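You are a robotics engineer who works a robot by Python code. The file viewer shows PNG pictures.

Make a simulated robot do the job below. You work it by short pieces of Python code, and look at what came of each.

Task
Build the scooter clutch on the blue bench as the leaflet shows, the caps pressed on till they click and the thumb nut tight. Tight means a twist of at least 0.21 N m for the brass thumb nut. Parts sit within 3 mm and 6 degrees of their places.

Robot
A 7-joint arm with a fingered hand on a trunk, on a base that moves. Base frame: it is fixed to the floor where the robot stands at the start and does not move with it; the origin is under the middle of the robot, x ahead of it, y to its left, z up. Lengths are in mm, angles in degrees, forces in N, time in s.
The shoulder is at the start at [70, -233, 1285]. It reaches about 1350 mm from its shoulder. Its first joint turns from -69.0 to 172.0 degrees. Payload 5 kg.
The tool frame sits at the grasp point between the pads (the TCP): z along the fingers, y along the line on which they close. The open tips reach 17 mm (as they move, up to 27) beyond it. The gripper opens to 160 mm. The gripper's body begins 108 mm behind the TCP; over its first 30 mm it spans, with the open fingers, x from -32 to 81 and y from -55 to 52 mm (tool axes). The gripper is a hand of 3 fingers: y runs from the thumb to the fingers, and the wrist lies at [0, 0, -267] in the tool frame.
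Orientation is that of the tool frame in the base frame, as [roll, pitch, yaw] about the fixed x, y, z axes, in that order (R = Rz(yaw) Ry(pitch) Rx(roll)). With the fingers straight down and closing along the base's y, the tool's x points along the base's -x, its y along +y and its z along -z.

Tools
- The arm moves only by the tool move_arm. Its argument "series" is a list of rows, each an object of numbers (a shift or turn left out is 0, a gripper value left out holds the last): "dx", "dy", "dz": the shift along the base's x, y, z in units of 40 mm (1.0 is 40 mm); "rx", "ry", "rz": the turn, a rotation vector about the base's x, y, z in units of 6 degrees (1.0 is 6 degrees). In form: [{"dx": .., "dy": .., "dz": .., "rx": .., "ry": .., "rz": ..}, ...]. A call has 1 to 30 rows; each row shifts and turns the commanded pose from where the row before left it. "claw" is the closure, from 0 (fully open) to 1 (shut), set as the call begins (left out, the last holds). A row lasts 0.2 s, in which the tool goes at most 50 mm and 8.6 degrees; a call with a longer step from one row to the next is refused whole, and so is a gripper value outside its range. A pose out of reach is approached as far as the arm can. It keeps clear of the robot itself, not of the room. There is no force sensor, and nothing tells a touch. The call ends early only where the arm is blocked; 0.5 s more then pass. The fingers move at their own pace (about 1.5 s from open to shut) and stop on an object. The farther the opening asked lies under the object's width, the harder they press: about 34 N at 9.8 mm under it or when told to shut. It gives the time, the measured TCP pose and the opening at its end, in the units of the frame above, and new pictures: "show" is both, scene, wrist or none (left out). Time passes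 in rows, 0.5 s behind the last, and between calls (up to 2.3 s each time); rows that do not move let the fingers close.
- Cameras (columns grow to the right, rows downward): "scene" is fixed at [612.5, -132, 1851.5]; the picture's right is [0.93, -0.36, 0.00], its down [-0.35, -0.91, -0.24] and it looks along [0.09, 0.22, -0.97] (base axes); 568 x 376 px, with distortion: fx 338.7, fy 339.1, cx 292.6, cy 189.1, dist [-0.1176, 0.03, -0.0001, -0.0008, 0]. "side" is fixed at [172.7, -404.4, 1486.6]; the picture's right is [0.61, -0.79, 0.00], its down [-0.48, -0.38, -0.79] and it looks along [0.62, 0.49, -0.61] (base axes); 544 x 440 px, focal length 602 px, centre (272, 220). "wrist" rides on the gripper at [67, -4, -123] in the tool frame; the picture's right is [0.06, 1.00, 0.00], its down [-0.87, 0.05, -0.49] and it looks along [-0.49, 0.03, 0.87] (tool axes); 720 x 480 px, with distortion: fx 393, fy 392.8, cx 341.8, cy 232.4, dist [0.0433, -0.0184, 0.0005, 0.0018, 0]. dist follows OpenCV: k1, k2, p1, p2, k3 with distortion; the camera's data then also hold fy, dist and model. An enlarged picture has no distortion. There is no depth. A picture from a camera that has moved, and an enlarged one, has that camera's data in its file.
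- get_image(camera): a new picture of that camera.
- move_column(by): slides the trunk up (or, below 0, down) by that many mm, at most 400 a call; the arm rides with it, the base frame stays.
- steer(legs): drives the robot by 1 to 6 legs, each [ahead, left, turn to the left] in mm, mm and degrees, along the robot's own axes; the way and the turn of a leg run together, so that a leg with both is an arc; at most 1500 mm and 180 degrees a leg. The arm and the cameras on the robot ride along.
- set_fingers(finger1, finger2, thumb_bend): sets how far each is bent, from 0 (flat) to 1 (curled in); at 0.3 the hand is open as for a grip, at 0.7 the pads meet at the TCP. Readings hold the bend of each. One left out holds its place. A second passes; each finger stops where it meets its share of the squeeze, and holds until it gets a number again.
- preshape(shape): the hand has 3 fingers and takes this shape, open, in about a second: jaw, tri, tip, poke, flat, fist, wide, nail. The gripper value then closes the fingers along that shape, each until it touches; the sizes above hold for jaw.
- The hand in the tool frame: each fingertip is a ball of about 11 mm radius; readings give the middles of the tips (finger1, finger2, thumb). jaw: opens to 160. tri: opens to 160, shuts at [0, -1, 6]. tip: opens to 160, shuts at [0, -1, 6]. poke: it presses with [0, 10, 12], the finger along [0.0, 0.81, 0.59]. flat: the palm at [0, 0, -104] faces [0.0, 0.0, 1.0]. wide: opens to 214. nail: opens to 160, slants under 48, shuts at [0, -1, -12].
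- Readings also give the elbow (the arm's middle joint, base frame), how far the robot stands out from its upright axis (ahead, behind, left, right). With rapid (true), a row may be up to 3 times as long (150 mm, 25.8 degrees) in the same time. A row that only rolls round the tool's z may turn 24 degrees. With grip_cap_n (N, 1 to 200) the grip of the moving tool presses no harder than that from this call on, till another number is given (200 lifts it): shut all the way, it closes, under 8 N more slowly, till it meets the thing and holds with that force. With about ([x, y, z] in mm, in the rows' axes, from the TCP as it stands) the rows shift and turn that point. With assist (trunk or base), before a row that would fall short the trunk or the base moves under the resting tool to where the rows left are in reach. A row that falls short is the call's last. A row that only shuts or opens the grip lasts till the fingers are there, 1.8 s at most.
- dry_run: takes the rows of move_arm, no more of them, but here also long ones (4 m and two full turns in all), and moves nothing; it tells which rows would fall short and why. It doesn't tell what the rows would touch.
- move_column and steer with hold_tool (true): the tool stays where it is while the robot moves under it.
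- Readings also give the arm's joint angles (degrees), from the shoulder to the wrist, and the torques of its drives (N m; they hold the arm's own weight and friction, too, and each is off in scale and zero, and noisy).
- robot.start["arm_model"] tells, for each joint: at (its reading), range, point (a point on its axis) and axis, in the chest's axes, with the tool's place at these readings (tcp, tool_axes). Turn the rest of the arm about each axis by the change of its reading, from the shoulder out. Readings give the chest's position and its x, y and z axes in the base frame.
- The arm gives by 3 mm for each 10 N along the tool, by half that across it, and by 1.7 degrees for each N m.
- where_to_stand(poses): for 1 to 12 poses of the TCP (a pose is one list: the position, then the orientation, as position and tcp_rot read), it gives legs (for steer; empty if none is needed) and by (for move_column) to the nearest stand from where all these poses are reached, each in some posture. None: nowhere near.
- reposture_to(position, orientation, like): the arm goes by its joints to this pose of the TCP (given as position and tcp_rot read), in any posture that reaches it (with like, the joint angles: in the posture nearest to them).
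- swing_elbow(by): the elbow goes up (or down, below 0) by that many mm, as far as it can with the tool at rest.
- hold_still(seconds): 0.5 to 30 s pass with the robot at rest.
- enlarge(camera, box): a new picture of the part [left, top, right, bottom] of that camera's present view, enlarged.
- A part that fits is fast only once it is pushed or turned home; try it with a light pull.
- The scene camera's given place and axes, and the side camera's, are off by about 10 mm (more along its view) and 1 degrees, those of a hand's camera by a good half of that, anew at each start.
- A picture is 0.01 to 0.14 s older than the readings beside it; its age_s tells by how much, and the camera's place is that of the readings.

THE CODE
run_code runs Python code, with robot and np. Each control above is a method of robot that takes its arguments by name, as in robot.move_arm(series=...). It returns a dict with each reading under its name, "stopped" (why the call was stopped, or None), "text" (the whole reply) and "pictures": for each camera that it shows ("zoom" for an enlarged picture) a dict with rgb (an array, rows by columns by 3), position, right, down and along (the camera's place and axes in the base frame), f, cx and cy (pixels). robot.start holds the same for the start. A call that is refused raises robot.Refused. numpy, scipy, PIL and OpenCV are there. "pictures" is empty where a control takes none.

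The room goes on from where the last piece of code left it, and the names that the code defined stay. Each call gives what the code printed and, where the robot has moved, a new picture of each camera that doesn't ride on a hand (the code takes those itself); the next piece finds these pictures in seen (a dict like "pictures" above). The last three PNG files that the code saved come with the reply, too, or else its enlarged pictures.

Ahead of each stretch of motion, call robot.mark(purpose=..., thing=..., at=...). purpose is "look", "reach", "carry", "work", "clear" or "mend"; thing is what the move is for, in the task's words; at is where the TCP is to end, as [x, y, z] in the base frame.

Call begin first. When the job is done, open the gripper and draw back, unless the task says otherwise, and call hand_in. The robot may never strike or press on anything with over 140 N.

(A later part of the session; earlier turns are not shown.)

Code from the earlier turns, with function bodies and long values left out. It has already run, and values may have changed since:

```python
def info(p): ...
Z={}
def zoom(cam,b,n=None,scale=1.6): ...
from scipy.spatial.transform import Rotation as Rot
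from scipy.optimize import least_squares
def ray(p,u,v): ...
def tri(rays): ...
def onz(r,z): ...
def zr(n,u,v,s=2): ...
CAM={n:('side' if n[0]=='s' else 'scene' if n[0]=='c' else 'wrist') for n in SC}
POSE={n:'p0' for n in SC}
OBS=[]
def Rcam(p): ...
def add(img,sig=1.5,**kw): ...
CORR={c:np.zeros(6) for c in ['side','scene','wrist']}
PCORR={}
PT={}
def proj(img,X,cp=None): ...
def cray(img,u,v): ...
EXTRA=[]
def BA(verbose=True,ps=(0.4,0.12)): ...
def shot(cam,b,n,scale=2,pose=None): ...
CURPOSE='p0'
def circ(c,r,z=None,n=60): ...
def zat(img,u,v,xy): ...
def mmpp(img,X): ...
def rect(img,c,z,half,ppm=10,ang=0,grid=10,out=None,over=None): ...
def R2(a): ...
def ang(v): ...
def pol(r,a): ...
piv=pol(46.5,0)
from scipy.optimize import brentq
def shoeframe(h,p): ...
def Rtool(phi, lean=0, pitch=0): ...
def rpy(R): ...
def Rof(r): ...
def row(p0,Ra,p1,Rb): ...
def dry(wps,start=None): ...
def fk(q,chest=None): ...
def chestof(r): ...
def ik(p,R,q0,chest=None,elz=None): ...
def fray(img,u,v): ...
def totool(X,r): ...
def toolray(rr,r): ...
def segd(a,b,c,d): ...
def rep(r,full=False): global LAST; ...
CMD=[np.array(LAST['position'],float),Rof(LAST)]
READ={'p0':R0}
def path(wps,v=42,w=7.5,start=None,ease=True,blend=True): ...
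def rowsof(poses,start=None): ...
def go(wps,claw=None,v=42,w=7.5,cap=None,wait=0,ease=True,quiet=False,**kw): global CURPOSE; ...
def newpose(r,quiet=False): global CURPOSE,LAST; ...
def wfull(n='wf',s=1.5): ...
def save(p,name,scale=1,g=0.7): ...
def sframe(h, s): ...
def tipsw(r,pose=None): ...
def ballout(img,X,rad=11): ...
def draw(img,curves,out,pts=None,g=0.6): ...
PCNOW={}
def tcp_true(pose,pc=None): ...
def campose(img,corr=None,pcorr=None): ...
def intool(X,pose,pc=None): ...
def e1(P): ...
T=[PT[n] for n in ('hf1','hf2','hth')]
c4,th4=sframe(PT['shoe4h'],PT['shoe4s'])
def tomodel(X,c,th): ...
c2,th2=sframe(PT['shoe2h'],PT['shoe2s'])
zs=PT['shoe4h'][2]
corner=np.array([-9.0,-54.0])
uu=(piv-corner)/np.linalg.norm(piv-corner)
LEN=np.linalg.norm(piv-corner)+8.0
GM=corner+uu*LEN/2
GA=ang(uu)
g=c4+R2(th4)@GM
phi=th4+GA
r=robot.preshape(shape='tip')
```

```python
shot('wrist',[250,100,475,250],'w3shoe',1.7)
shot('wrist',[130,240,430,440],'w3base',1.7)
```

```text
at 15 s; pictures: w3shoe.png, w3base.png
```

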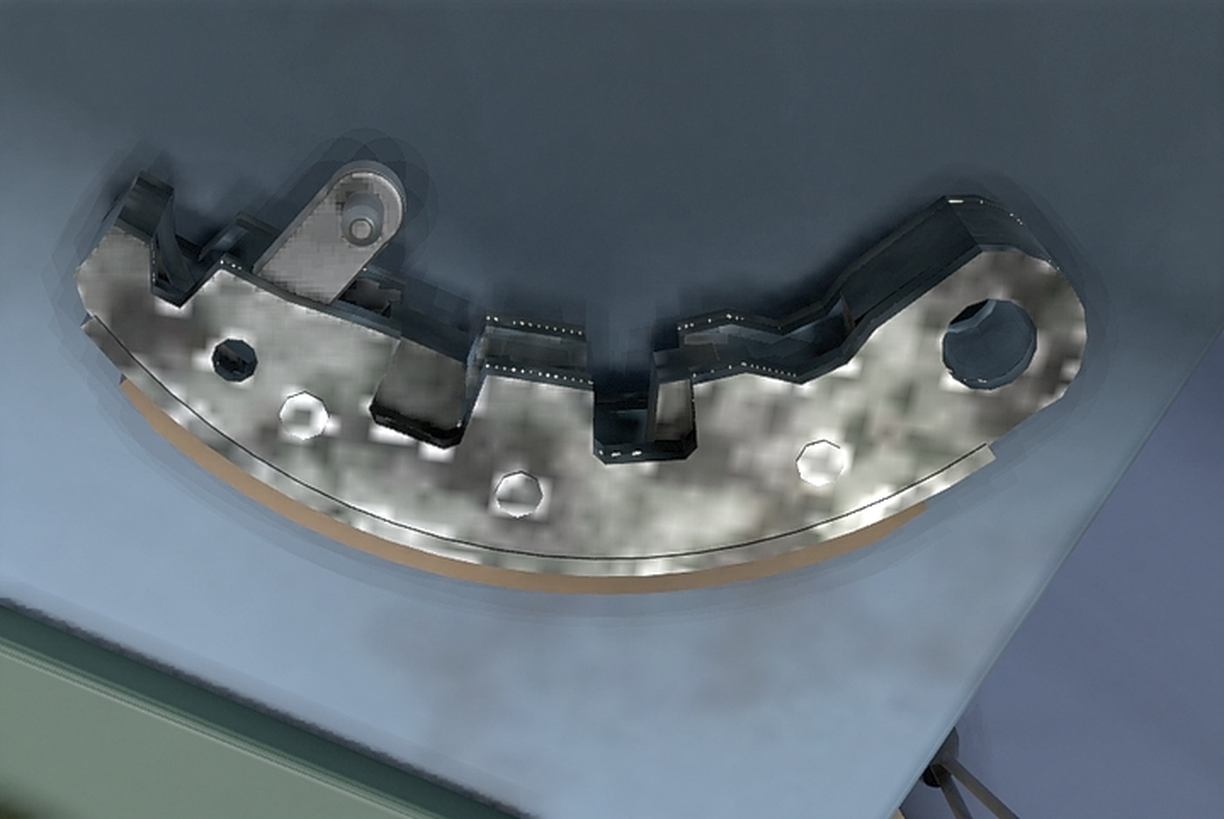

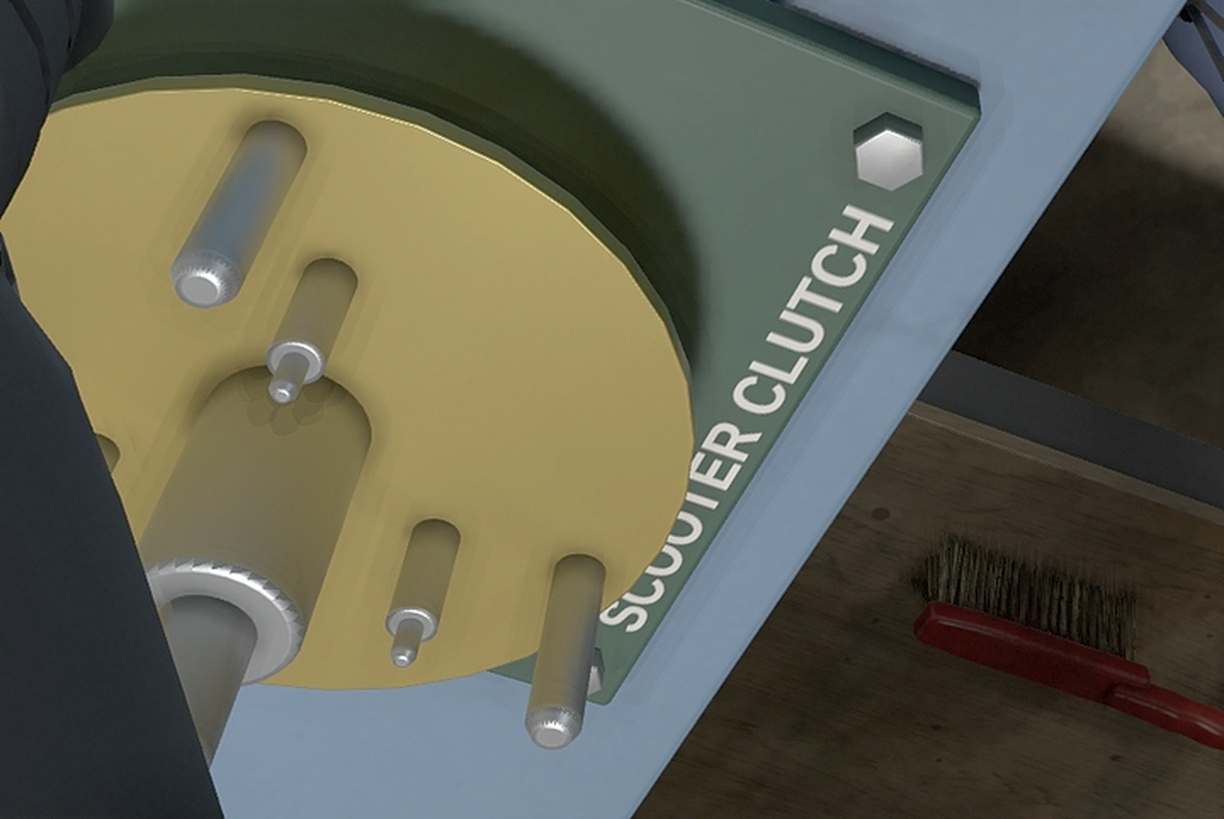

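```python
add('w3shoe',sig=2,shoe4h=(989,344),shoe4s=(235,359),shoe4p=(360,229),shoe4r=(519,494),shoe4q=(822,463),shoe4t=(304,415))
add('w2shoe',sig=2,shoe4t=(550,466)); add('s2shoe',shoe4q=(375,563),shoe4t=(527,308))
add('w3base',sig=2,pinB=(203,288),postB=(283,395),postA=(402,659),pinA=(551,734),boltSW=(889,158))
BA(verbose=['shoe4','shaft','tabNE','pin','post'],ps=(0.9,0.15))
c4,th4=sframe(PT['shoe4h'],PT['shoe4s'])
for k in 'hpsrqt': print(k,tomodel(PT['shoe4'+k],c4,th4),PT['shoe4'+k][2]-PT['shoe4h'][2])
def offs(pose=None):
    p,R=tcp_true(pose or CURPOSE); return p-CMD[0],Rot.from_matrix(R@CMD[1].T).as_rotvec(degrees=True)
print('true-cmd',offs())
```

```text
side [-6.5   0.96 -3.34 -0.32 -0.18  0.62] +- [2.38 1.82 2.86 0.09 0.15 0.11]
scene [-2.47  1.68  7.07  0.44  0.44 -0.24] +- [2.94 2.58 3.05 0.14 0.17 0.16]
wrist [-5.71  7.53 -4.66  0.08  0.52 -0.37] +- [0.91 0.68 1.3  0.13 0.14 0.16]
p0 [-0.08  0.51 -0.27 -0.    0.08 -0.04]
p1 [-0.66 -1.15 -0.19  0.06  0.01  0.05]
p2 [-0.13 -0.18  0.59 -0.04 -0.05  0.12]
p4 [ 1.11  0.64 -0.06 -0.01  0.04 -0.06]
res sbase boltNE [-3.61  1.42]
res s2 hf1m [-1.43 -6.65]
pinA [642.81 147.11 860.27] [0.71 0.81 1.32]
pinB [697.2   88.6  860.31] [0.72 0.77 1.33]
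pinC [720.74 165.16 860.3 ] [0.8  0.83 1.33]
postA [663.64 147.24 854.64] [0.72 0.81 1.33]
postB [686.97 106.6  854.73] [0.72 0.78 1.33]
postC [710.38 147.08 854.66] [0.77 0.81 1.33]
shaft [687.16 133.78 897.81] [0.72 0.79 1.33]
shoe4h [611.63   1.26 818.84] [0.75 0.78 1.33]
shoe4p [664.67   9.93 821.52] [0.72 0.76 1.34]
shoe4q [620.33  16.01 819.16] [0.74 0.77 1.34]
shoe4r [643.92  28.13 819.02] [0.71 0.76 1.35]
shoe4s [670.81  25.22 818.85] [0.71 0.76 1.33]
shoe4t [663.75  27.8  819.32] [0.71 0.76 1.36]
tabNE [1054.02  486.54  800.64] [2.64 2.02 1.95]
h [46.5 -0. ] 0.0
p [  3.42 -32.13] 2.6788900338528947
s [  5.02 -48.54] 0.009092463531601425
r [ 30.22 -38.73] 0.18010689425943838
q [ 45.57 -17.1 ] 0.319544735598015
t [ 12.48 -47.57] 0.4795121548465886
true-cmd (array([-0.56, -0.17,  0.54]), array([0.13, 0.29, 0.15]))
at 15 s; pictures: none, as the robot has not moved
```

```python
def e1(P):
    a,b,c=[intool(P[n],'p2',PCNOW['pc']) for n in ('hf1','hf2','hth')]
    return np.array([(a[0]-15)/.7,(b[0]+15)/.7,c[0]/.7,(a[2]-7)/1.5,(b[2]-7)/1.5,(c[2]-6)/1.5])
EXTRA[:]=[e1]
BA(verbose=['shoe4h','shaft','tabNE'],ps=(0.8,0.15))
for n in ('hf1','hf2','hth'): print(n,intool(PT[n],'p2'))
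print('true-cmd',offs())
c4,th4=sframe(PT['shoe4h'],PT['shoe4s']); ZT=PT['shoe4h'][2]-18.0; print(ZT)
G1=np.array([26.8,-31.2]); GA1=34.2
g=c4+R2(th4)@G1; phi=th4+GA1; print(g,phi)
CMD[0]=CMD[0]+offs()[0]*0.7
r=go([((*g,845),Rtool(phi)),((*g,ZT+19.5),Rtool(phi))],claw=1-102/160,v=14,w=4,wait=1)
shot('wrist',[0,0,720,480],'w5',1.7)
shot('side',[195,250,315,360],'s5',2)
```

```text
side [-5.61  1.39 -3.02 -0.31 -0.21  0.61] +- [2.27 1.8  2.71 0.09 0.14 0.11]
scene [-2.25  2.46  7.46  0.46  0.46 -0.27] +- [2.92 2.54 2.91 0.14 0.17 0.15]
wrist [-6.81  7.39 -4.46  0.07  0.56 -0.39] +- [0.81 0.68 1.24 0.13 0.14 0.16]
p0 [ 0.04  0.52 -0.26  0.01  0.09 -0.03]
p1 [-0.51 -0.72 -0.2   0.06  0.01  0.05]
p2 [ 0.06  0.34  0.61 -0.05 -0.06  0.12]
p4 [ 0.5  -0.2  -0.07 -0.01  0.04 -0.05]
res sbase boltNE [-3.65  1.41]
res s2 hf1m [-1.43 -6.66]
shaft [687.39 133.22 897.64] [0.63 0.69 1.29]
shoe4h [611.97   0.74 818.65] [0.66 0.67 1.28]
tabNE [1054.18  486.22  800.49] [2.58 1.89 1.92]
hf1 [15.27 28.48  6.97]
hf2 [-14.97  28.26   6.7 ]
hth [  0.42 -40.05   6.76]
true-cmd (array([-1.17, -1.01,  0.53]), array([0.12, 0.29, 0.16]))
800.6482754419657
[643.83  19.37] 186.79028234803883
t 16.6 pos [644.6, 20.0, 820.4] rot [179.8, 0.0, -83.1] gap 100.1 stopped None
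 q [92.4, 44.8, -124.0, 130.5, -63.3, -19.0, -8.5] tau [39.19, -0.92, 13.02, -0.17, 0.19, 0.22, 0.01]
 tips [[14.9, 60.6, 6.0], [-15.1, 61.8, 6.7], [0.2, -62.7, 5.7]] bend [0.45, 0.45, 0.45] elbow [684.0, -355.9, 1372.8]
  p5 read-cmd [0.77 0.63 0.25] [-0.02  0.2   0.11]
at 17 s; pictures: scene, side, w5.png, s5.png
```

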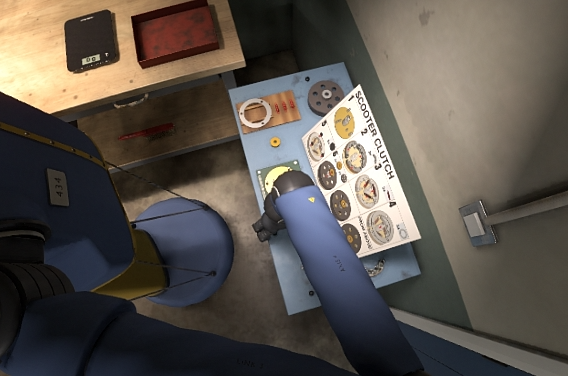

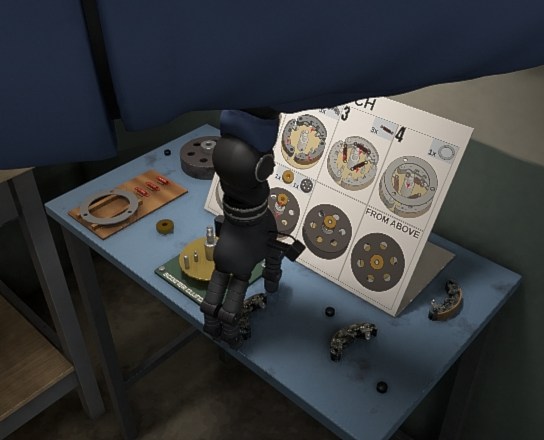

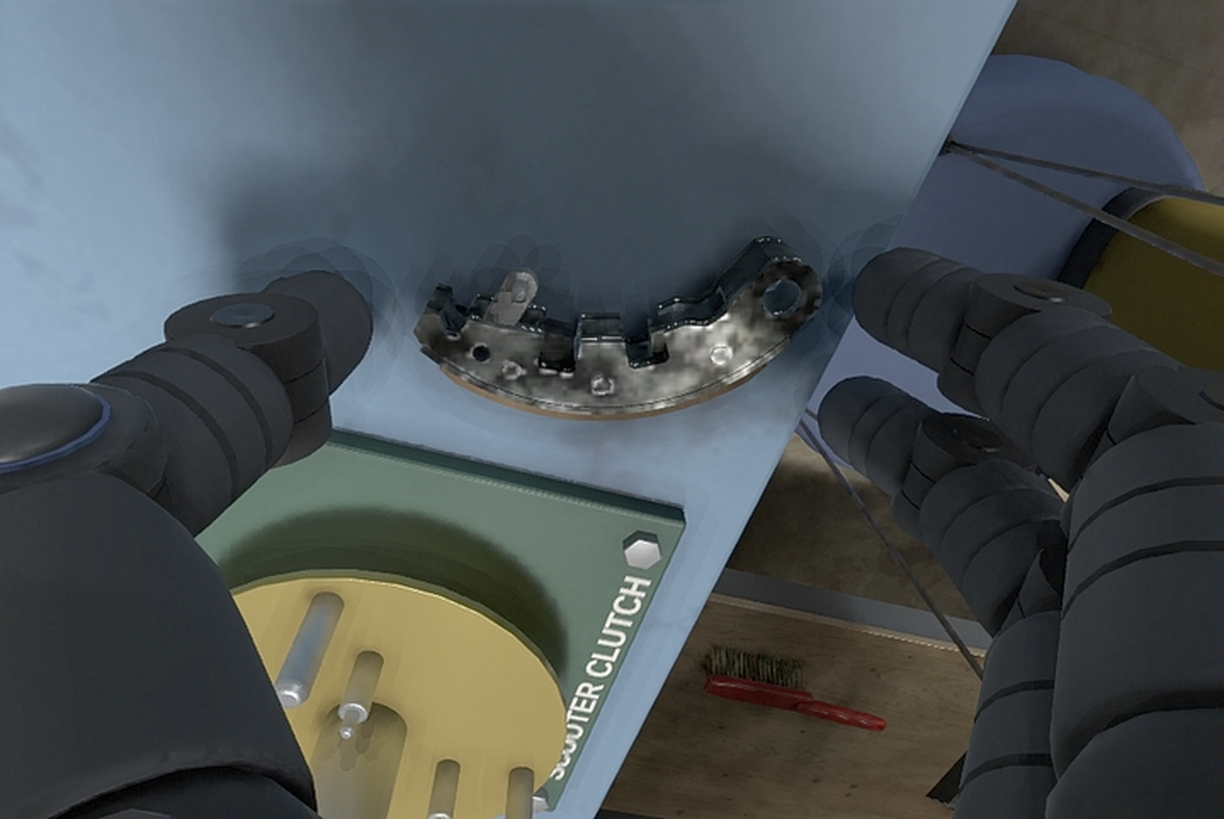

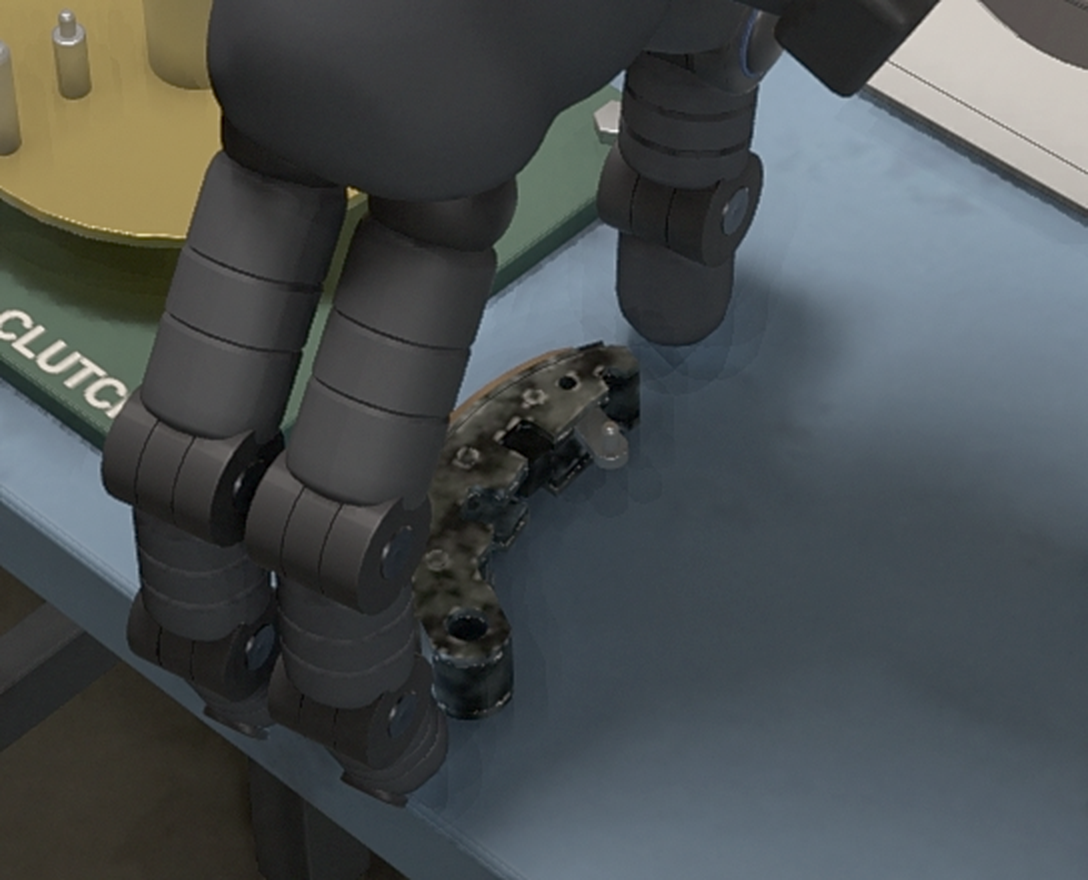

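```python
def onx(img,u,v,x,pose):
    p,R=tcp_true(pose); o,d=cray(img,u,v); o=R.T@(o-p); d=R.T@d; return o+d*(x-o[0])/d[0]
print('nail f1',onx('s2tips',127,563,18,'p2'),onx('s2tips',127,563,15,'p2'),'thumb',onx('s2tips',792,765,4,'p2'),onx('s2tips',792,765,0,'p2'),onx('s2tips',885,668,0,'p2'))
print('nail p4',onx('s3',382,858,15,'p4'),onx('s3',270,823,-15,'p4'))
print('nail p5',onx('s5',378,797,15,'p5'),onx('s5',240,731,-15,'p5'))
add('w5',shoe4h=(781,297),shoe4s=(481,353),shoe4p=(519,292),shoe4r=(602,385),shoe4q=(722,354),pinB=(288,696),postB=(346,733),boltSW=(642,552))
BA(verbose=['shoe4h','shaft'],ps=(0.8,0.15))
print('true-cmd',offs())
for k in 'hs': print(k,intool(PT['shoe4'+k],CURPOSE))
```

```text
nail f1 [18.   30.49 21.16] [15.   32.77 24.83] thumb [  4.   -44.88  21.11] [  0.   -42.47  25.88] [  0.   -53.36   5.52]
nail p4 [15.   93.29 15.78] [-15.    94.26  13.86]
nail p5 [15.   65.41 18.83] [-15.    66.02  17.86]
side [-5.    1.49 -3.42 -0.32 -0.2   0.6 ] +- [2.26 1.79 2.61 0.09 0.14 0.11]
scene [-1.9   2.89  7.18  0.45  0.46 -0.27] +- [2.89 2.52 2.83 0.14 0.16 0.15]
wrist [-7.48  7.46 -4.37  0.09  0.57 -0.39] +- [0.77 0.67 1.2  0.13 0.14 0.15]
p0 [ 0.02  0.54 -0.25  0.    0.08 -0.03]
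p1 [-0.5  -0.77 -0.27  0.04  0.    0.05]
p2 [ 0.04  0.26  0.55 -0.04 -0.06  0.12]
p4 [ 0.09 -1.17 -0.15 -0.03  0.05 -0.05]
p5 [0.42 1.   0.19 0.   0.   0.  ]
res sbase boltNE [-3.64  1.51]
res s2 hf1m [-1.42 -6.71]
shaft [687.55 132.59 897.43] [0.59 0.65 1.26]
shoe4h [612.11   0.07 818.45] [0.62 0.63 1.24]
true-cmd (array([1.2 , 1.63, 0.44]), array([-0.02,  0.2 ,  0.11]))
h [16.82 35.19  2.26]
s [  0.1  -26.42   2.02]
at 17 s; pictures: none, as the robot has not moved
```

```python
d=CMD[1]@np.array([1.0,1.3,-1.0])
r=go([(CMD[0]+d,CMD[1])],claw=1.0,wait=6)
shot('wrist',[150,100,570,380],'w6',1.7)
```

```text
t 18.5 pos [642.2, 18.9, 820.3] rot [179.8, 0.1, -83.1] gap 76.4 stopped None
 q [92.4, 45.0, -124.0, 130.7, -63.4, -19.1, -8.5] tau [39.43, -1.3, 13.21, -0.71, 0.13, 0.3, -0.04]
 tips [[14.9, 50.2, 6.5], [-14.6, 38.8, 6.9], [-0.1, -55.6, 4.7]] bend [0.5, 0.56, 0.49] elbow [686.4, -357.7, 1373.4]
  p6 read-cmd [-0.45  0.68 -0.85] [0.08 0.21 0.11]
at 18 s; pictures: scene, side, w6.png
```

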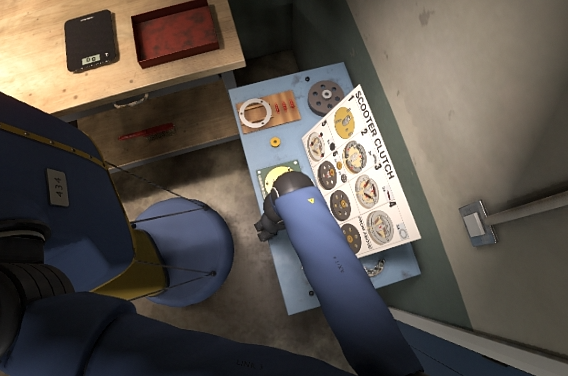

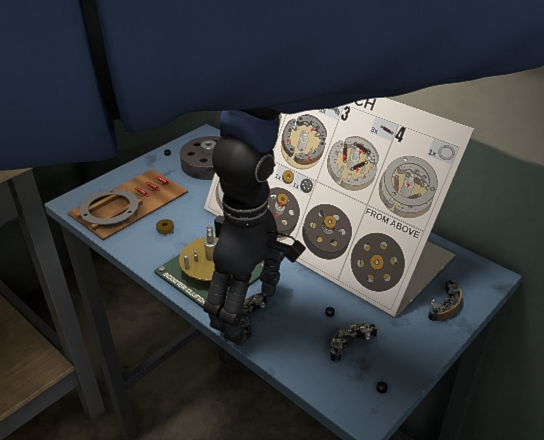

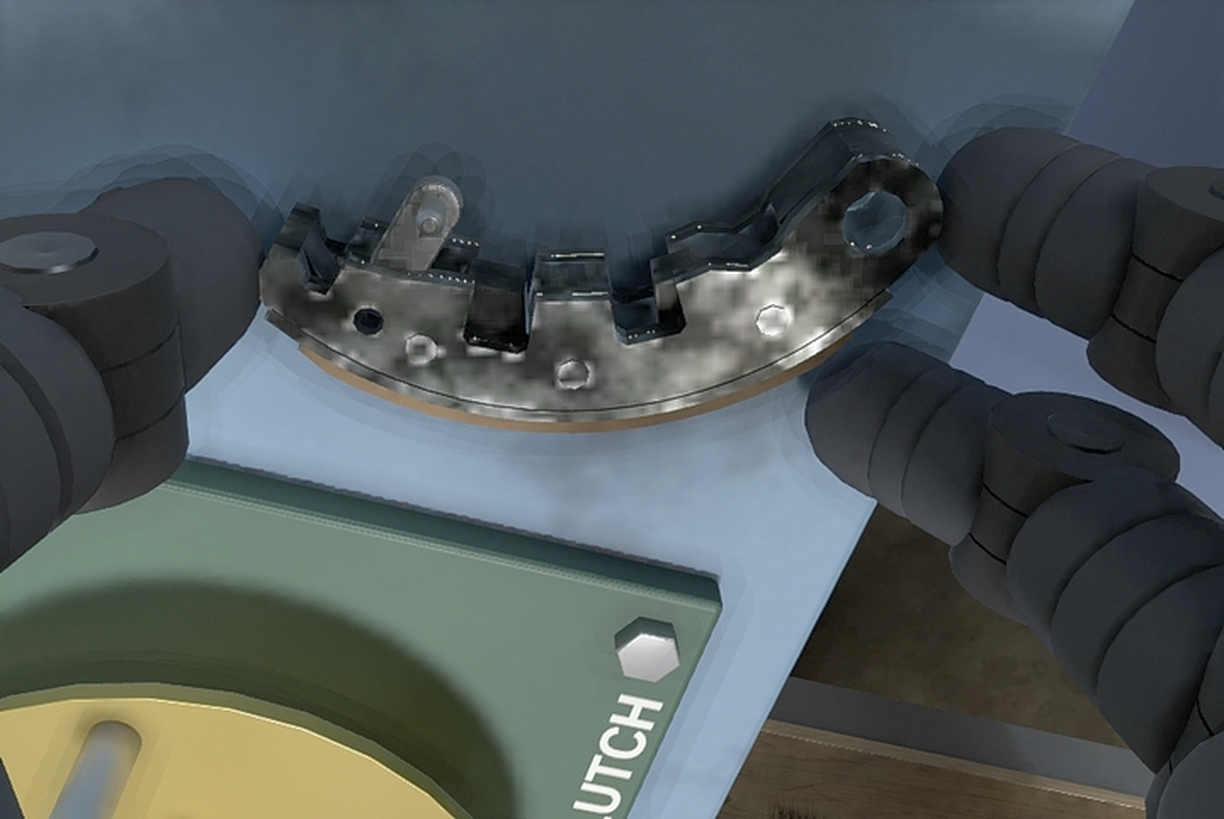

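```python
SHOE={k:np.array([*tomodel(PT['shoe4'+k],c4,th4),PT['shoe4'+k][2]-PT['shoe4h'][2]]) for k in 'hpsrqt'}
print(SHOE)
def fitpose(model,obs,x0,prior=None):
    # obs: list of (img,key,u,v,sig); x0: (pos, R); prior: (sig_pos, sig_tilt_deg)
    p0,Q0=x0
    def f(x):
        R=Rot.from_rotvec(np.radians(x[3:])).as_matrix()@Q0; r=[]
        for im,k,u,v,s in obs: r+=list((proj(im,p0+x[:3]+R@model[k])-[u,v])/s)
        if prior is not None: r+=list(x/np.array(prior))
        return np.array(r)
    s=least_squares(f,np.zeros(6),loss='soft_l1',f_scale=2)
    sd=np.sqrt(np.diag(np.linalg.inv(s.jac.T@s.jac)))
    R=Rot.from_rotvec(np.radians(s.x[3:])).as_matrix()@Q0
    print('fit rms',np.sqrt(np.mean(s.fun**2)).round(2),'max',np.abs(s.fun).max().round(2),'dx',s.x,'sd',sd)
    return p0+s.x[:3],R
def ob(img,sig=2,**kw): return [(img,k,u,v,sig) for k,(u,v) in kw.items()]
def Rz(a): return Rot.from_euler('z',a,degrees=True).as_matrix()
def locate(obs,ps=(1.0,0.2),pose=None):
    # refine the wrist pose of this stop from known fixed points
    pose=pose or CURPOSE
    def f(x):
        pc={pose:x}; r=[]
        for im,k,u,v,s in obs: r+=list((proj(im,PT[k],campose(im,CORR,pc))-[u,v])/s)
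        return np.array(r+list(x/np.array([ps[0]]*3+[ps[1]]*3)))
    s=least_squares(f,np.zeros(6),loss='soft_l1',f_scale=2); PCORR[pose]=s.x
    print('locate',s.x,'res',s.fun[:-6]); print('true-cmd',offs(pose))
locate(ob('w6',boltSW=(647,654)))
ps,Rs=fitpose(SHOE,ob('w6',h=(874,222),s=(368,321),p=(428,225),r=(572,374),q=(772,320),t=(421,349)),(np.array([*c4,PT['shoe4h'][2]]),Rz(th4)),prior=[5,5,0.5,2,2,5])
def inhand(ps,Rs):
    p,R=tcp_true(CURPOSE); return R.T@(ps-p),R.T@Rs
HELD=inhand(ps,Rs); print(HELD[0],rpy(Rs))
CC=(PT['pinA']+PT['pinB']+PT['pinC'])/3; ZP=PT['pinA'][2]-25.7; print(CC,ZP)
def shoetarget(n,dz=0):
    pin=PT['pin'+n][:2]; post=PT['post'+n][:2]; a0=ang(pin-CC[:2])
    f=lambda th: np.linalg.norm(pin+R2(th)@(SHOE['p'][:2]-piv)-post)-LSP
    th=brentq(f,a0-15,a0+15); return np.array([*(pin-R2(th)@piv),ZP+18+dz]),Rz(th),th-a0
LSP=np.mean([np.linalg.norm(PT['spr%da'%i]-PT['spr%db'%i]) for i in (1,2,3)]); print('spring',LSP)
def tcpfor(ps,Rs,held=None):
    hp,hR=held or HELD; R=Rs@hR.T; return ps-R@hp,R
tp,tR,da=shoetarget('A',32); P,R=tcpfor(tp,tR); print(P,rpy(R),da)
R=Rtool(ang(R[:,1]))
robot.mark(purpose='carry',thing='clutch shoe',at=[float(P[0]),float(P[1]),float(P[2]-32)])
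s=CMD[0].copy(); R_s=CMD[1].copy()
r=go([(s+[0,0,25],R_s),(s+[0,15,95],R_s),(np.array([s[0]+8,s[1]+55,932]),Rtool(192)),(np.array([P[0],P[1]-10,932]),R),(np.array([P[0],P[1],910]),R),(P,R)],v=30)
shot('wrist',[0,0,720,480],'w7',1.7)
shot('side',[150,195,270,300],'s7',2)
```

```text
{'h': array([46.07,  0.54,  0.  ]), 'p': array([  2.97, -31.55,   2.65]), 's': array([  4.61, -48.01,   0.02]), 'r': array([ 29.82, -38.16,   0.24]), 'q': array([ 45.18, -16.49,   0.4 ]), 't': array([ 12.05, -47.01,   0.49])}
locate [ 0.13 -0.02 -0.05 -0.   -0.   -0.01] res [-0.04 -0.02]
true-cmd (array([-0.32,  0.66, -0.9 ]), array([0.07, 0.21, 0.1 ]))
fit rms 0.21 max 0.46 dx [1.31 0.92 0.05 0.09 0.4  1.09] sd [0.41 0.26 0.45 0.81 1.13 0.53]
[39.82 -7.51  1.66] [  0.1   -0.4  153.68]
[687.33 132.45 859.88] 834.1581979441563
spring 34.85378474765619
[668.92 168.91 885.76] [-179.81   -0.04  -72.75] 0.9935038811901222
t 21.4 pos [670.0, 168.4, 886.2] rot [180.0, 0.3, -73.0] gap 32.7 stopped None
 q [95.8, 28.1, -117.5, 126.1, -66.6, -10.1, -4.7] tau [45.14, -0.9, 14.28, -3.04, 0.15, 0.19, 0.02]
 tips [[14.5, 32.7, 6.2], [-15.3, 6.0, 5.7], [-0.1, -34.9, 4.6]] bend [0.59, 0.71, 0.58] elbow [757.9, -210.4, 1419.4]
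  p7 read-cmd [ 1.08 -0.51  0.44] [ 0.29  0.09 -0.25]
at 22 s; pictures: scene, side, w7.png, s7.png
```

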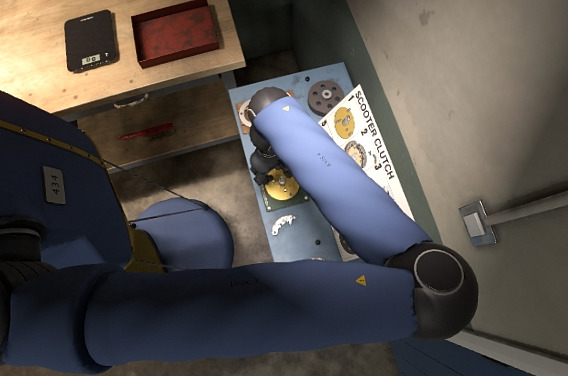

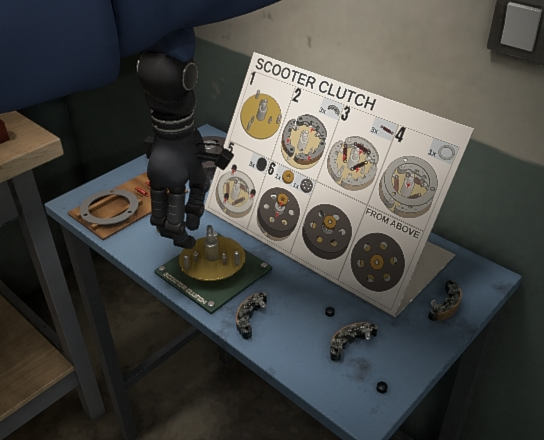

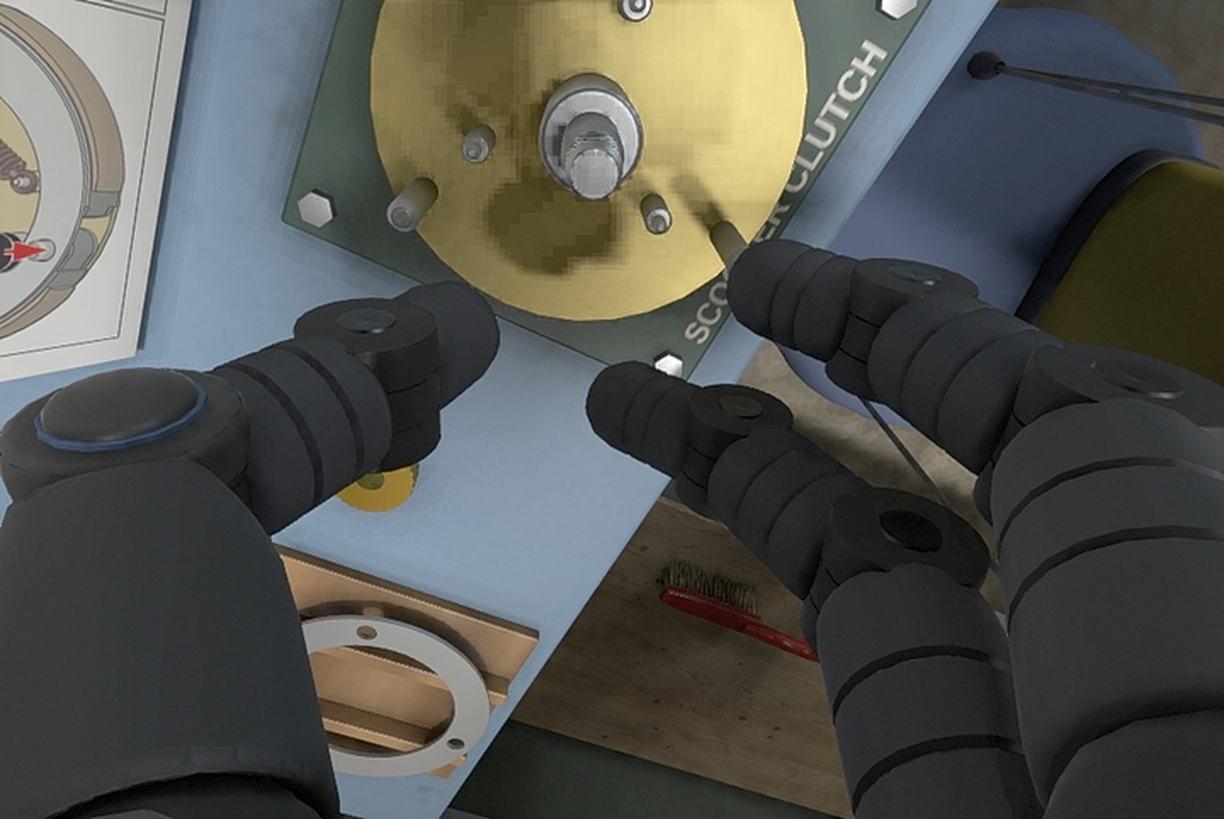

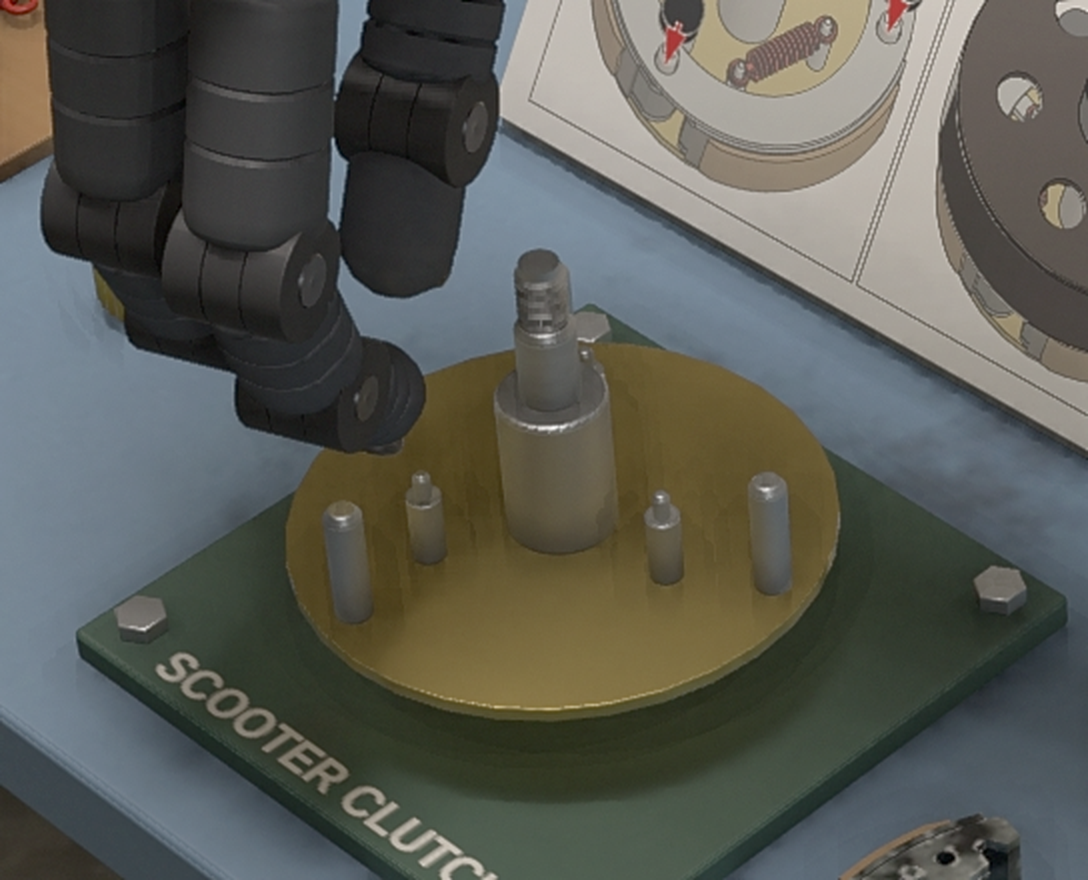

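```python
shot('side',[215,275,295,345],'s7shoe',2)
shot('scene',[255,200,315,245],'c7shoe',2)
shot('wrist',[150,0,570,280],'w7base',1.7)
```

```text
at 23 s; pictures: s7shoe.png, c7shoe.png, w7base.png
```

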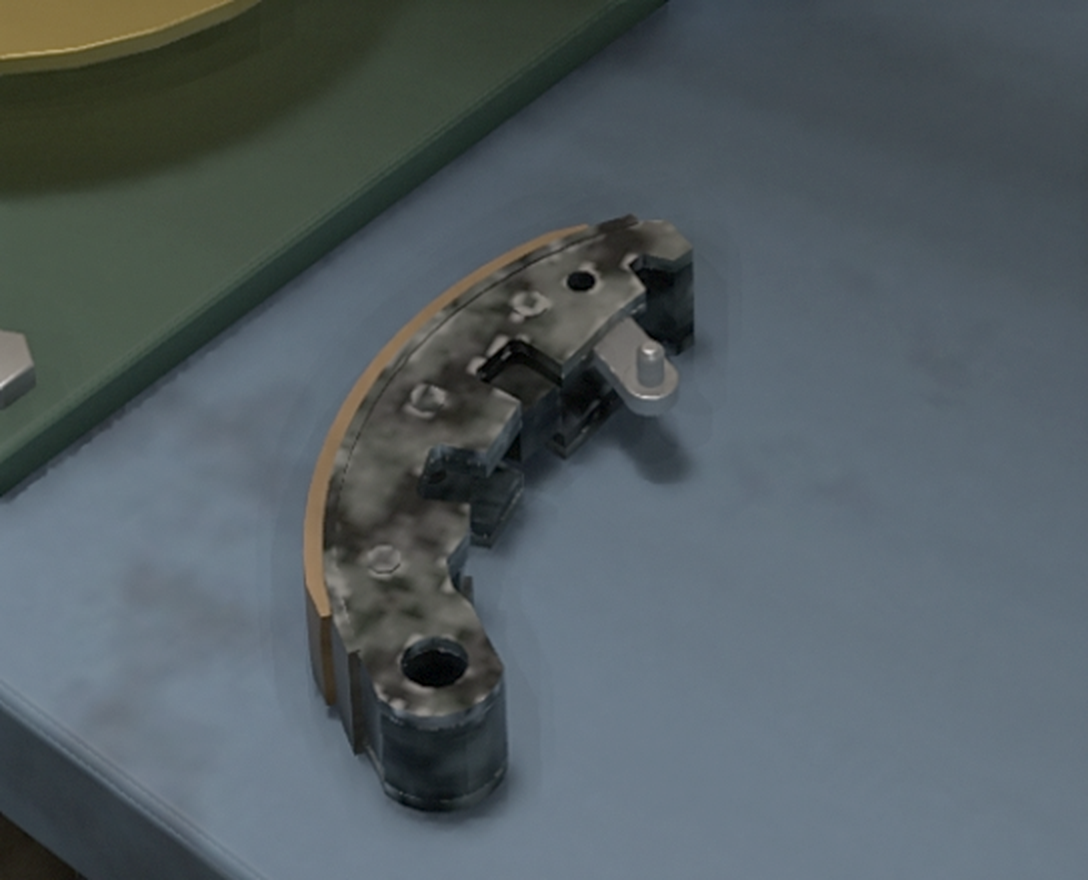

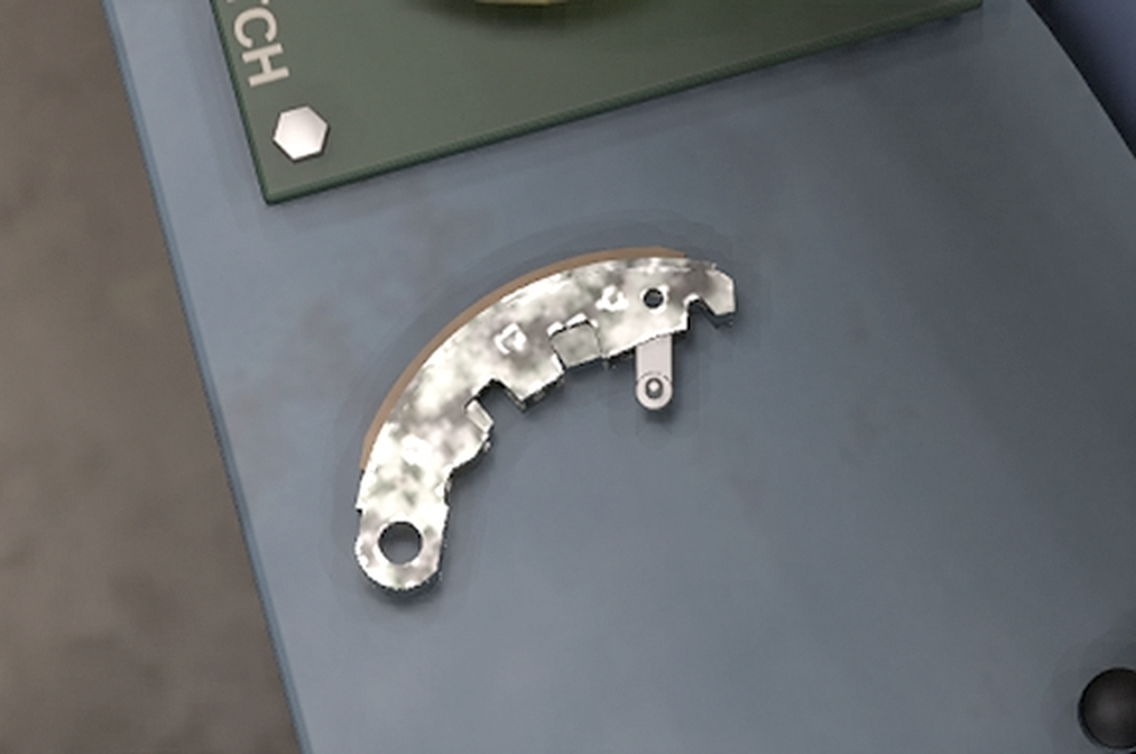

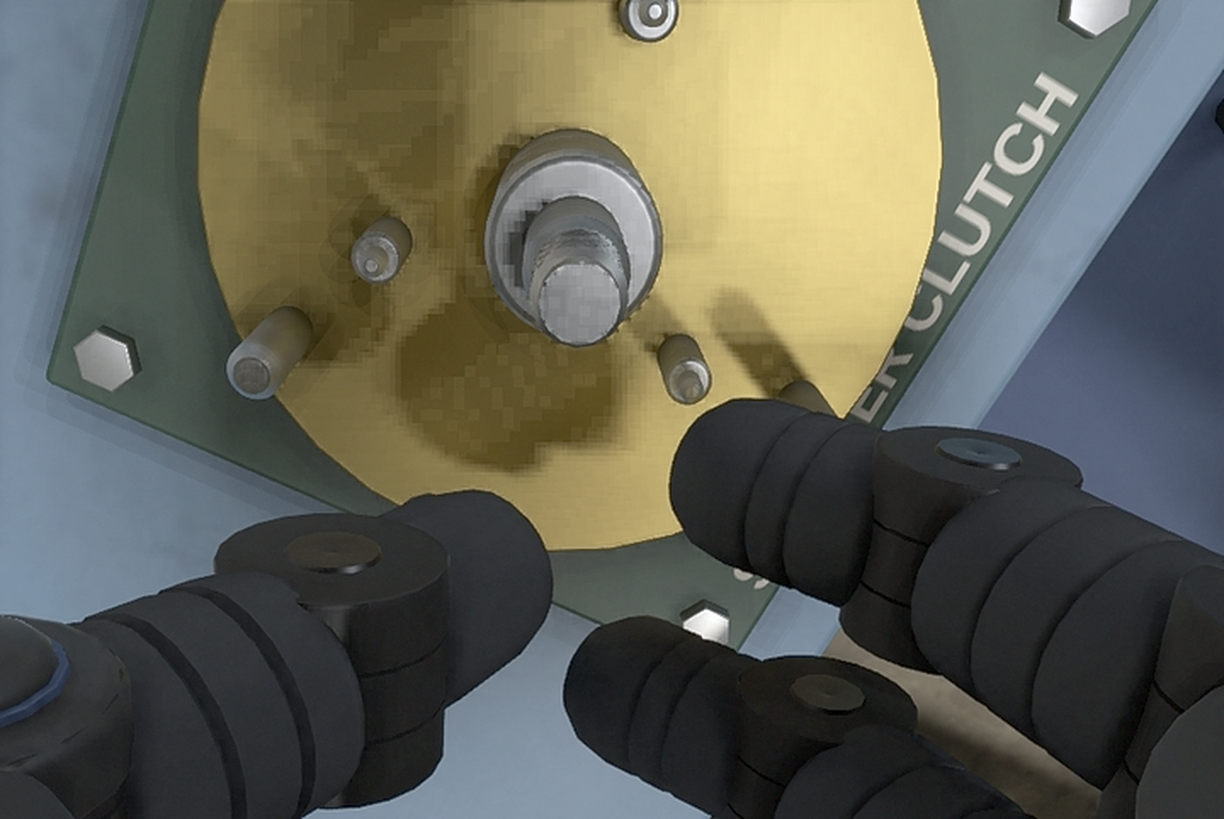

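```python
add('w7base',sig=1.5,shaft=(580,303),pinC=(252,376),postC=(371,266),postB=(654,11),postA=(692,390),boltNE=(102,360))
add('s7',sig=1.5,shaft=(541,265),pinA=(342,510),pinB=(767,481),postA=(421,475),postB=(660,495),boltNW=(140,612),boltSE=(1000,583),boltNE=(590,325))
OBS[:]=[o for o in OBS if not (o[0]=='sbase' and o[1]=='boltNE') and not(o[0]=='s2' and o[1]=='hf1m')]
BA(verbose=['shaft','pin','post','shoe4h'],ps=(0.8,0.15))
print('true-cmd',offs())
c4,th4=sframe(PT['shoe4h'],PT['shoe4s'])
SHOE={k:np.array([*tomodel(PT['shoe4'+k],c4,th4),PT['shoe4'+k][2]-PT['shoe4h'][2]]) for k in 'hpsrqt'}
ZT=PT['shoe4h'][2]-18
ps,Rs=fitpose(SHOE,ob('s7shoe',h=(434,662),s=(580,280),p=(651,348),r=(427,399),q=(383,560),t=(528,302))+ob('c7shoe',h=(400,543),s=(653,297),p=(653,386)),(np.array([*c4,ZT+18]),Rz(th4)),prior=[5,5,0.2,.2,.2,5])
G1=np.array([26.8,-31.2])+pol(0.5,34.2)+pol(-0.7,124.2)
g=ps[:2]+Rs[:2,:2]@G1; phi=ang(Rs[:,0])+GA1; print(g,phi,ZT)
robot.mark(purpose='mend',thing='clutch shoe',at=[float(g[0]),float(g[1]),820.5])
s=CMD[0].copy()
r=go([(np.array([s[0]-3,s[1]-5,922]),CMD[1]),(np.array([g[0]+4,g[1]+45,922]),Rtool(phi+2)),(np.array([*g,885]),Rtool(phi))],claw=1-100/160,v=36,ease=True,quiet=True) if False else None
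wp=[(np.array([s[0]-3,s[1]-5,922]),CMD[1]),(np.array([g[0]+4,g[1]+45,922]),Rtool(phi+2)),(np.array([*g,880]),Rtool(phi)),(np.array([*g,ZT+20]),Rtool(phi))]
r=go(wp,claw=1-100/160,v=30)
shot('wrist',[150,100,570,380],'w8',1.7)
```

```text
side [-5.96  2.27 -4.32 -0.25 -0.16  0.63] +- [2.08 1.7  2.45 0.09 0.13 0.1 ]
scene [-2.81  3.66  6.04  0.51  0.5  -0.23] +- [2.76 2.4  2.67 0.13 0.15 0.14]
wrist [-7.46  7.51 -4.84  0.07  0.63 -0.3 ] +- [0.65 0.64 1.15 0.11 0.12 0.14]
p0 [-0.01  0.54 -0.05  0.    0.06 -0.01]
p1 [-0.48 -0.78 -0.23 -0.01 -0.01  0.04]
p2 [ 0.07  0.27  0.68 -0.03 -0.03  0.12]
p4 [ 0.24 -0.73 -0.22 -0.04  0.03 -0.03]
p5 [ 0.53  1.37  0.09 -0.01 -0.01  0.02]
p7 [-0.22 -0.49 -0.17  0.01  0.08 -0.06]
pinA [643.23 146.35 860.07] [0.5  0.53 1.21]
pinB [697.7   87.73 860.1 ] [0.52 0.52 1.22]
pinC [721.3  164.45 860.1 ] [0.58 0.56 1.22]
postA [664.1  146.42 854.39] [0.51 0.52 1.22]
postB [687.45 105.85 854.47] [0.51 0.51 1.21]
postC [710.9  146.37 854.42] [0.55 0.53 1.22]
shaft [687.55 132.89 897.64] [0.51 0.52 1.22]
shoe4h [611.95   0.38 818.56] [0.56 0.56 1.22]
true-cmd (array([ 0.86, -1.  ,  0.27]), array([ 0.29,  0.17, -0.31]))
fit rms 0.36 max 0.68 dx [ 1.83  0.3  -0.01  0.03 -0.06  1.26] sd [0.19 0.14 0.17 0.18 0.18 0.22]
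[644.16  19.71] 188.0384826547001 800.5583918297862
t 25.2 pos [643.8, 19.1, 819.6] rot [180.0, 0.1, -82.0] gap 98.6 stopped None
 q [91.1, 44.7, -123.7, 129.9, -63.3, -20.0, -10.1] tau [39.56, -1.26, 13.17, 0.43, 0.16, 0.26, 0.02]
 tips [[14.5, 61.3, 6.7], [-15.6, 60.6, 7.2], [0.5, -61.9, 4.7]] bend [0.45, 0.45, 0.46] elbow [687.3, -357.8, 1371.7]
  p8 read-cmd [-0.36 -0.61 -0.96] [ 0.1   0.01 -0.04]
at 25 s; pictures: scene, side, w8.png
```

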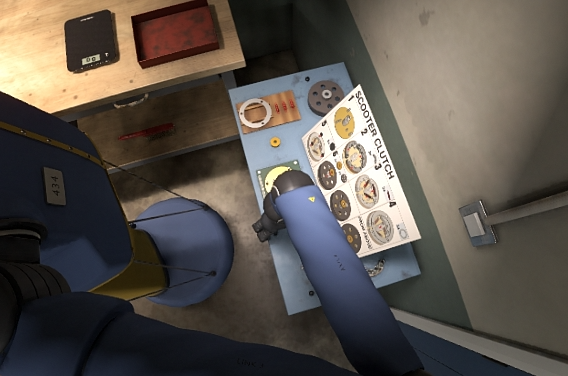

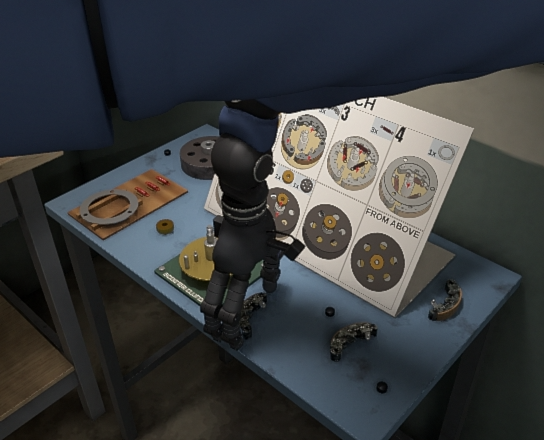

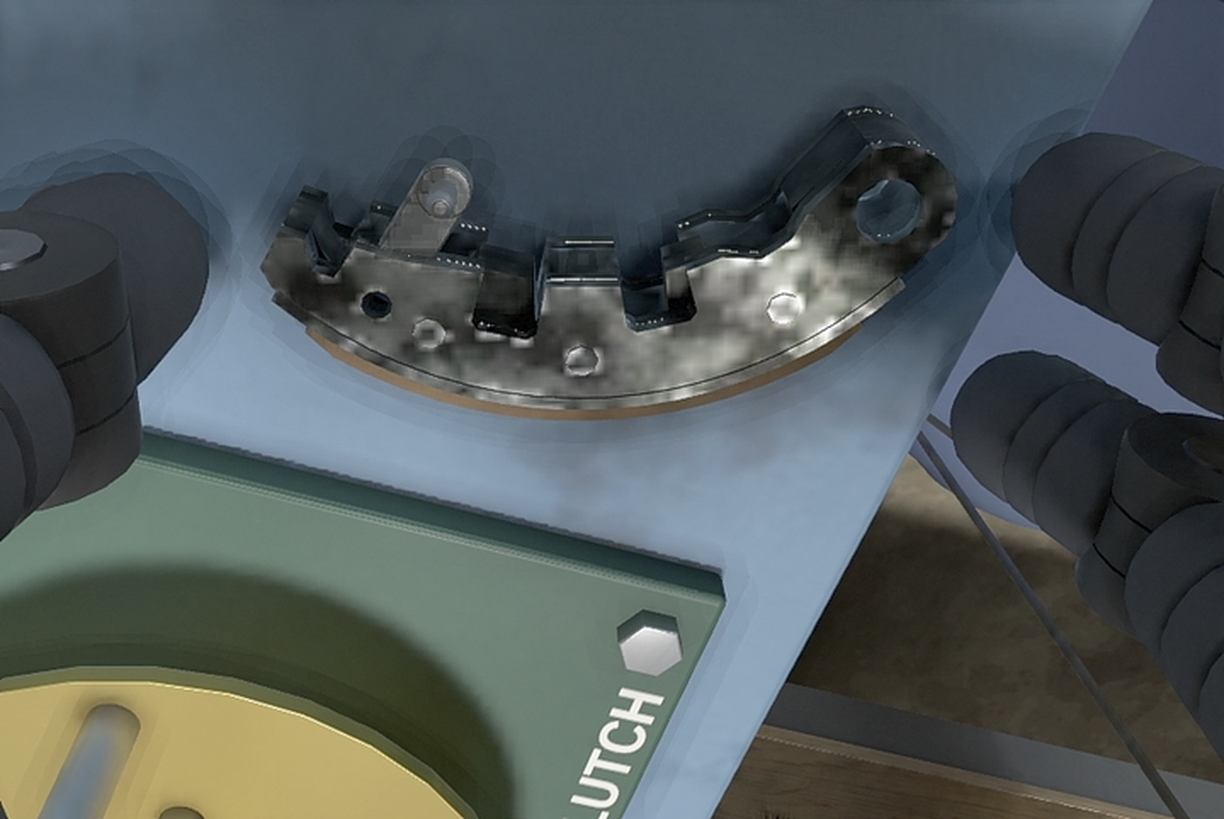

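```python
r=go([],claw=1.0,wait=1)
r=robot.hold_still(seconds=1.0); newpose(r)
shot('wrist',[150,100,570,380],'w9',1.7)
```

```text
t 26.7 pos [643.9, 19.6, 820.1] rot [-179.9, 0.2, -82.0] gap 77.9 stopped None
 q [91.2, 44.8, -123.6, 130.0, -63.2, -20.0, -10.1] tau [39.67, -1.44, 13.44, -0.27, 0.04, 0.3, 0.01]
 tips [[15.1, 50.7, 7.3], [-14.5, 41.1, 7.1], [-0.2, -53.6, 5.6]] bend [0.5, 0.54, 0.49] elbow [688.0, -356.8, 1373.0]
  p9 read-cmd [-0.26 -0.11 -0.46] [ 0.21 -0.07 -0.04]
t 27.7 pos [643.8, 20.1, 820.8] rot [-179.9, 0.2, -82.0] gap 62.7 stopped None
 q [91.2, 44.8, -123.6, 130.0, -63.2, -20.0, -10.1] tau [38.62, -1.38, 12.62, -0.47, -0.06, 0.4, -0.04]
 tips [[15.3, 47.2, 6.1], [-15.5, 26.3, 4.9], [-0.4, -48.0, 5.6]] bend [0.52, 0.63, 0.52] elbow [688.0, -356.8, 1373.0]
  p10 read-cmd [-0.36  0.39  0.24] [ 0.21 -0.07 -0.04]
at 28 s; pictures: scene, side, w9.png
```

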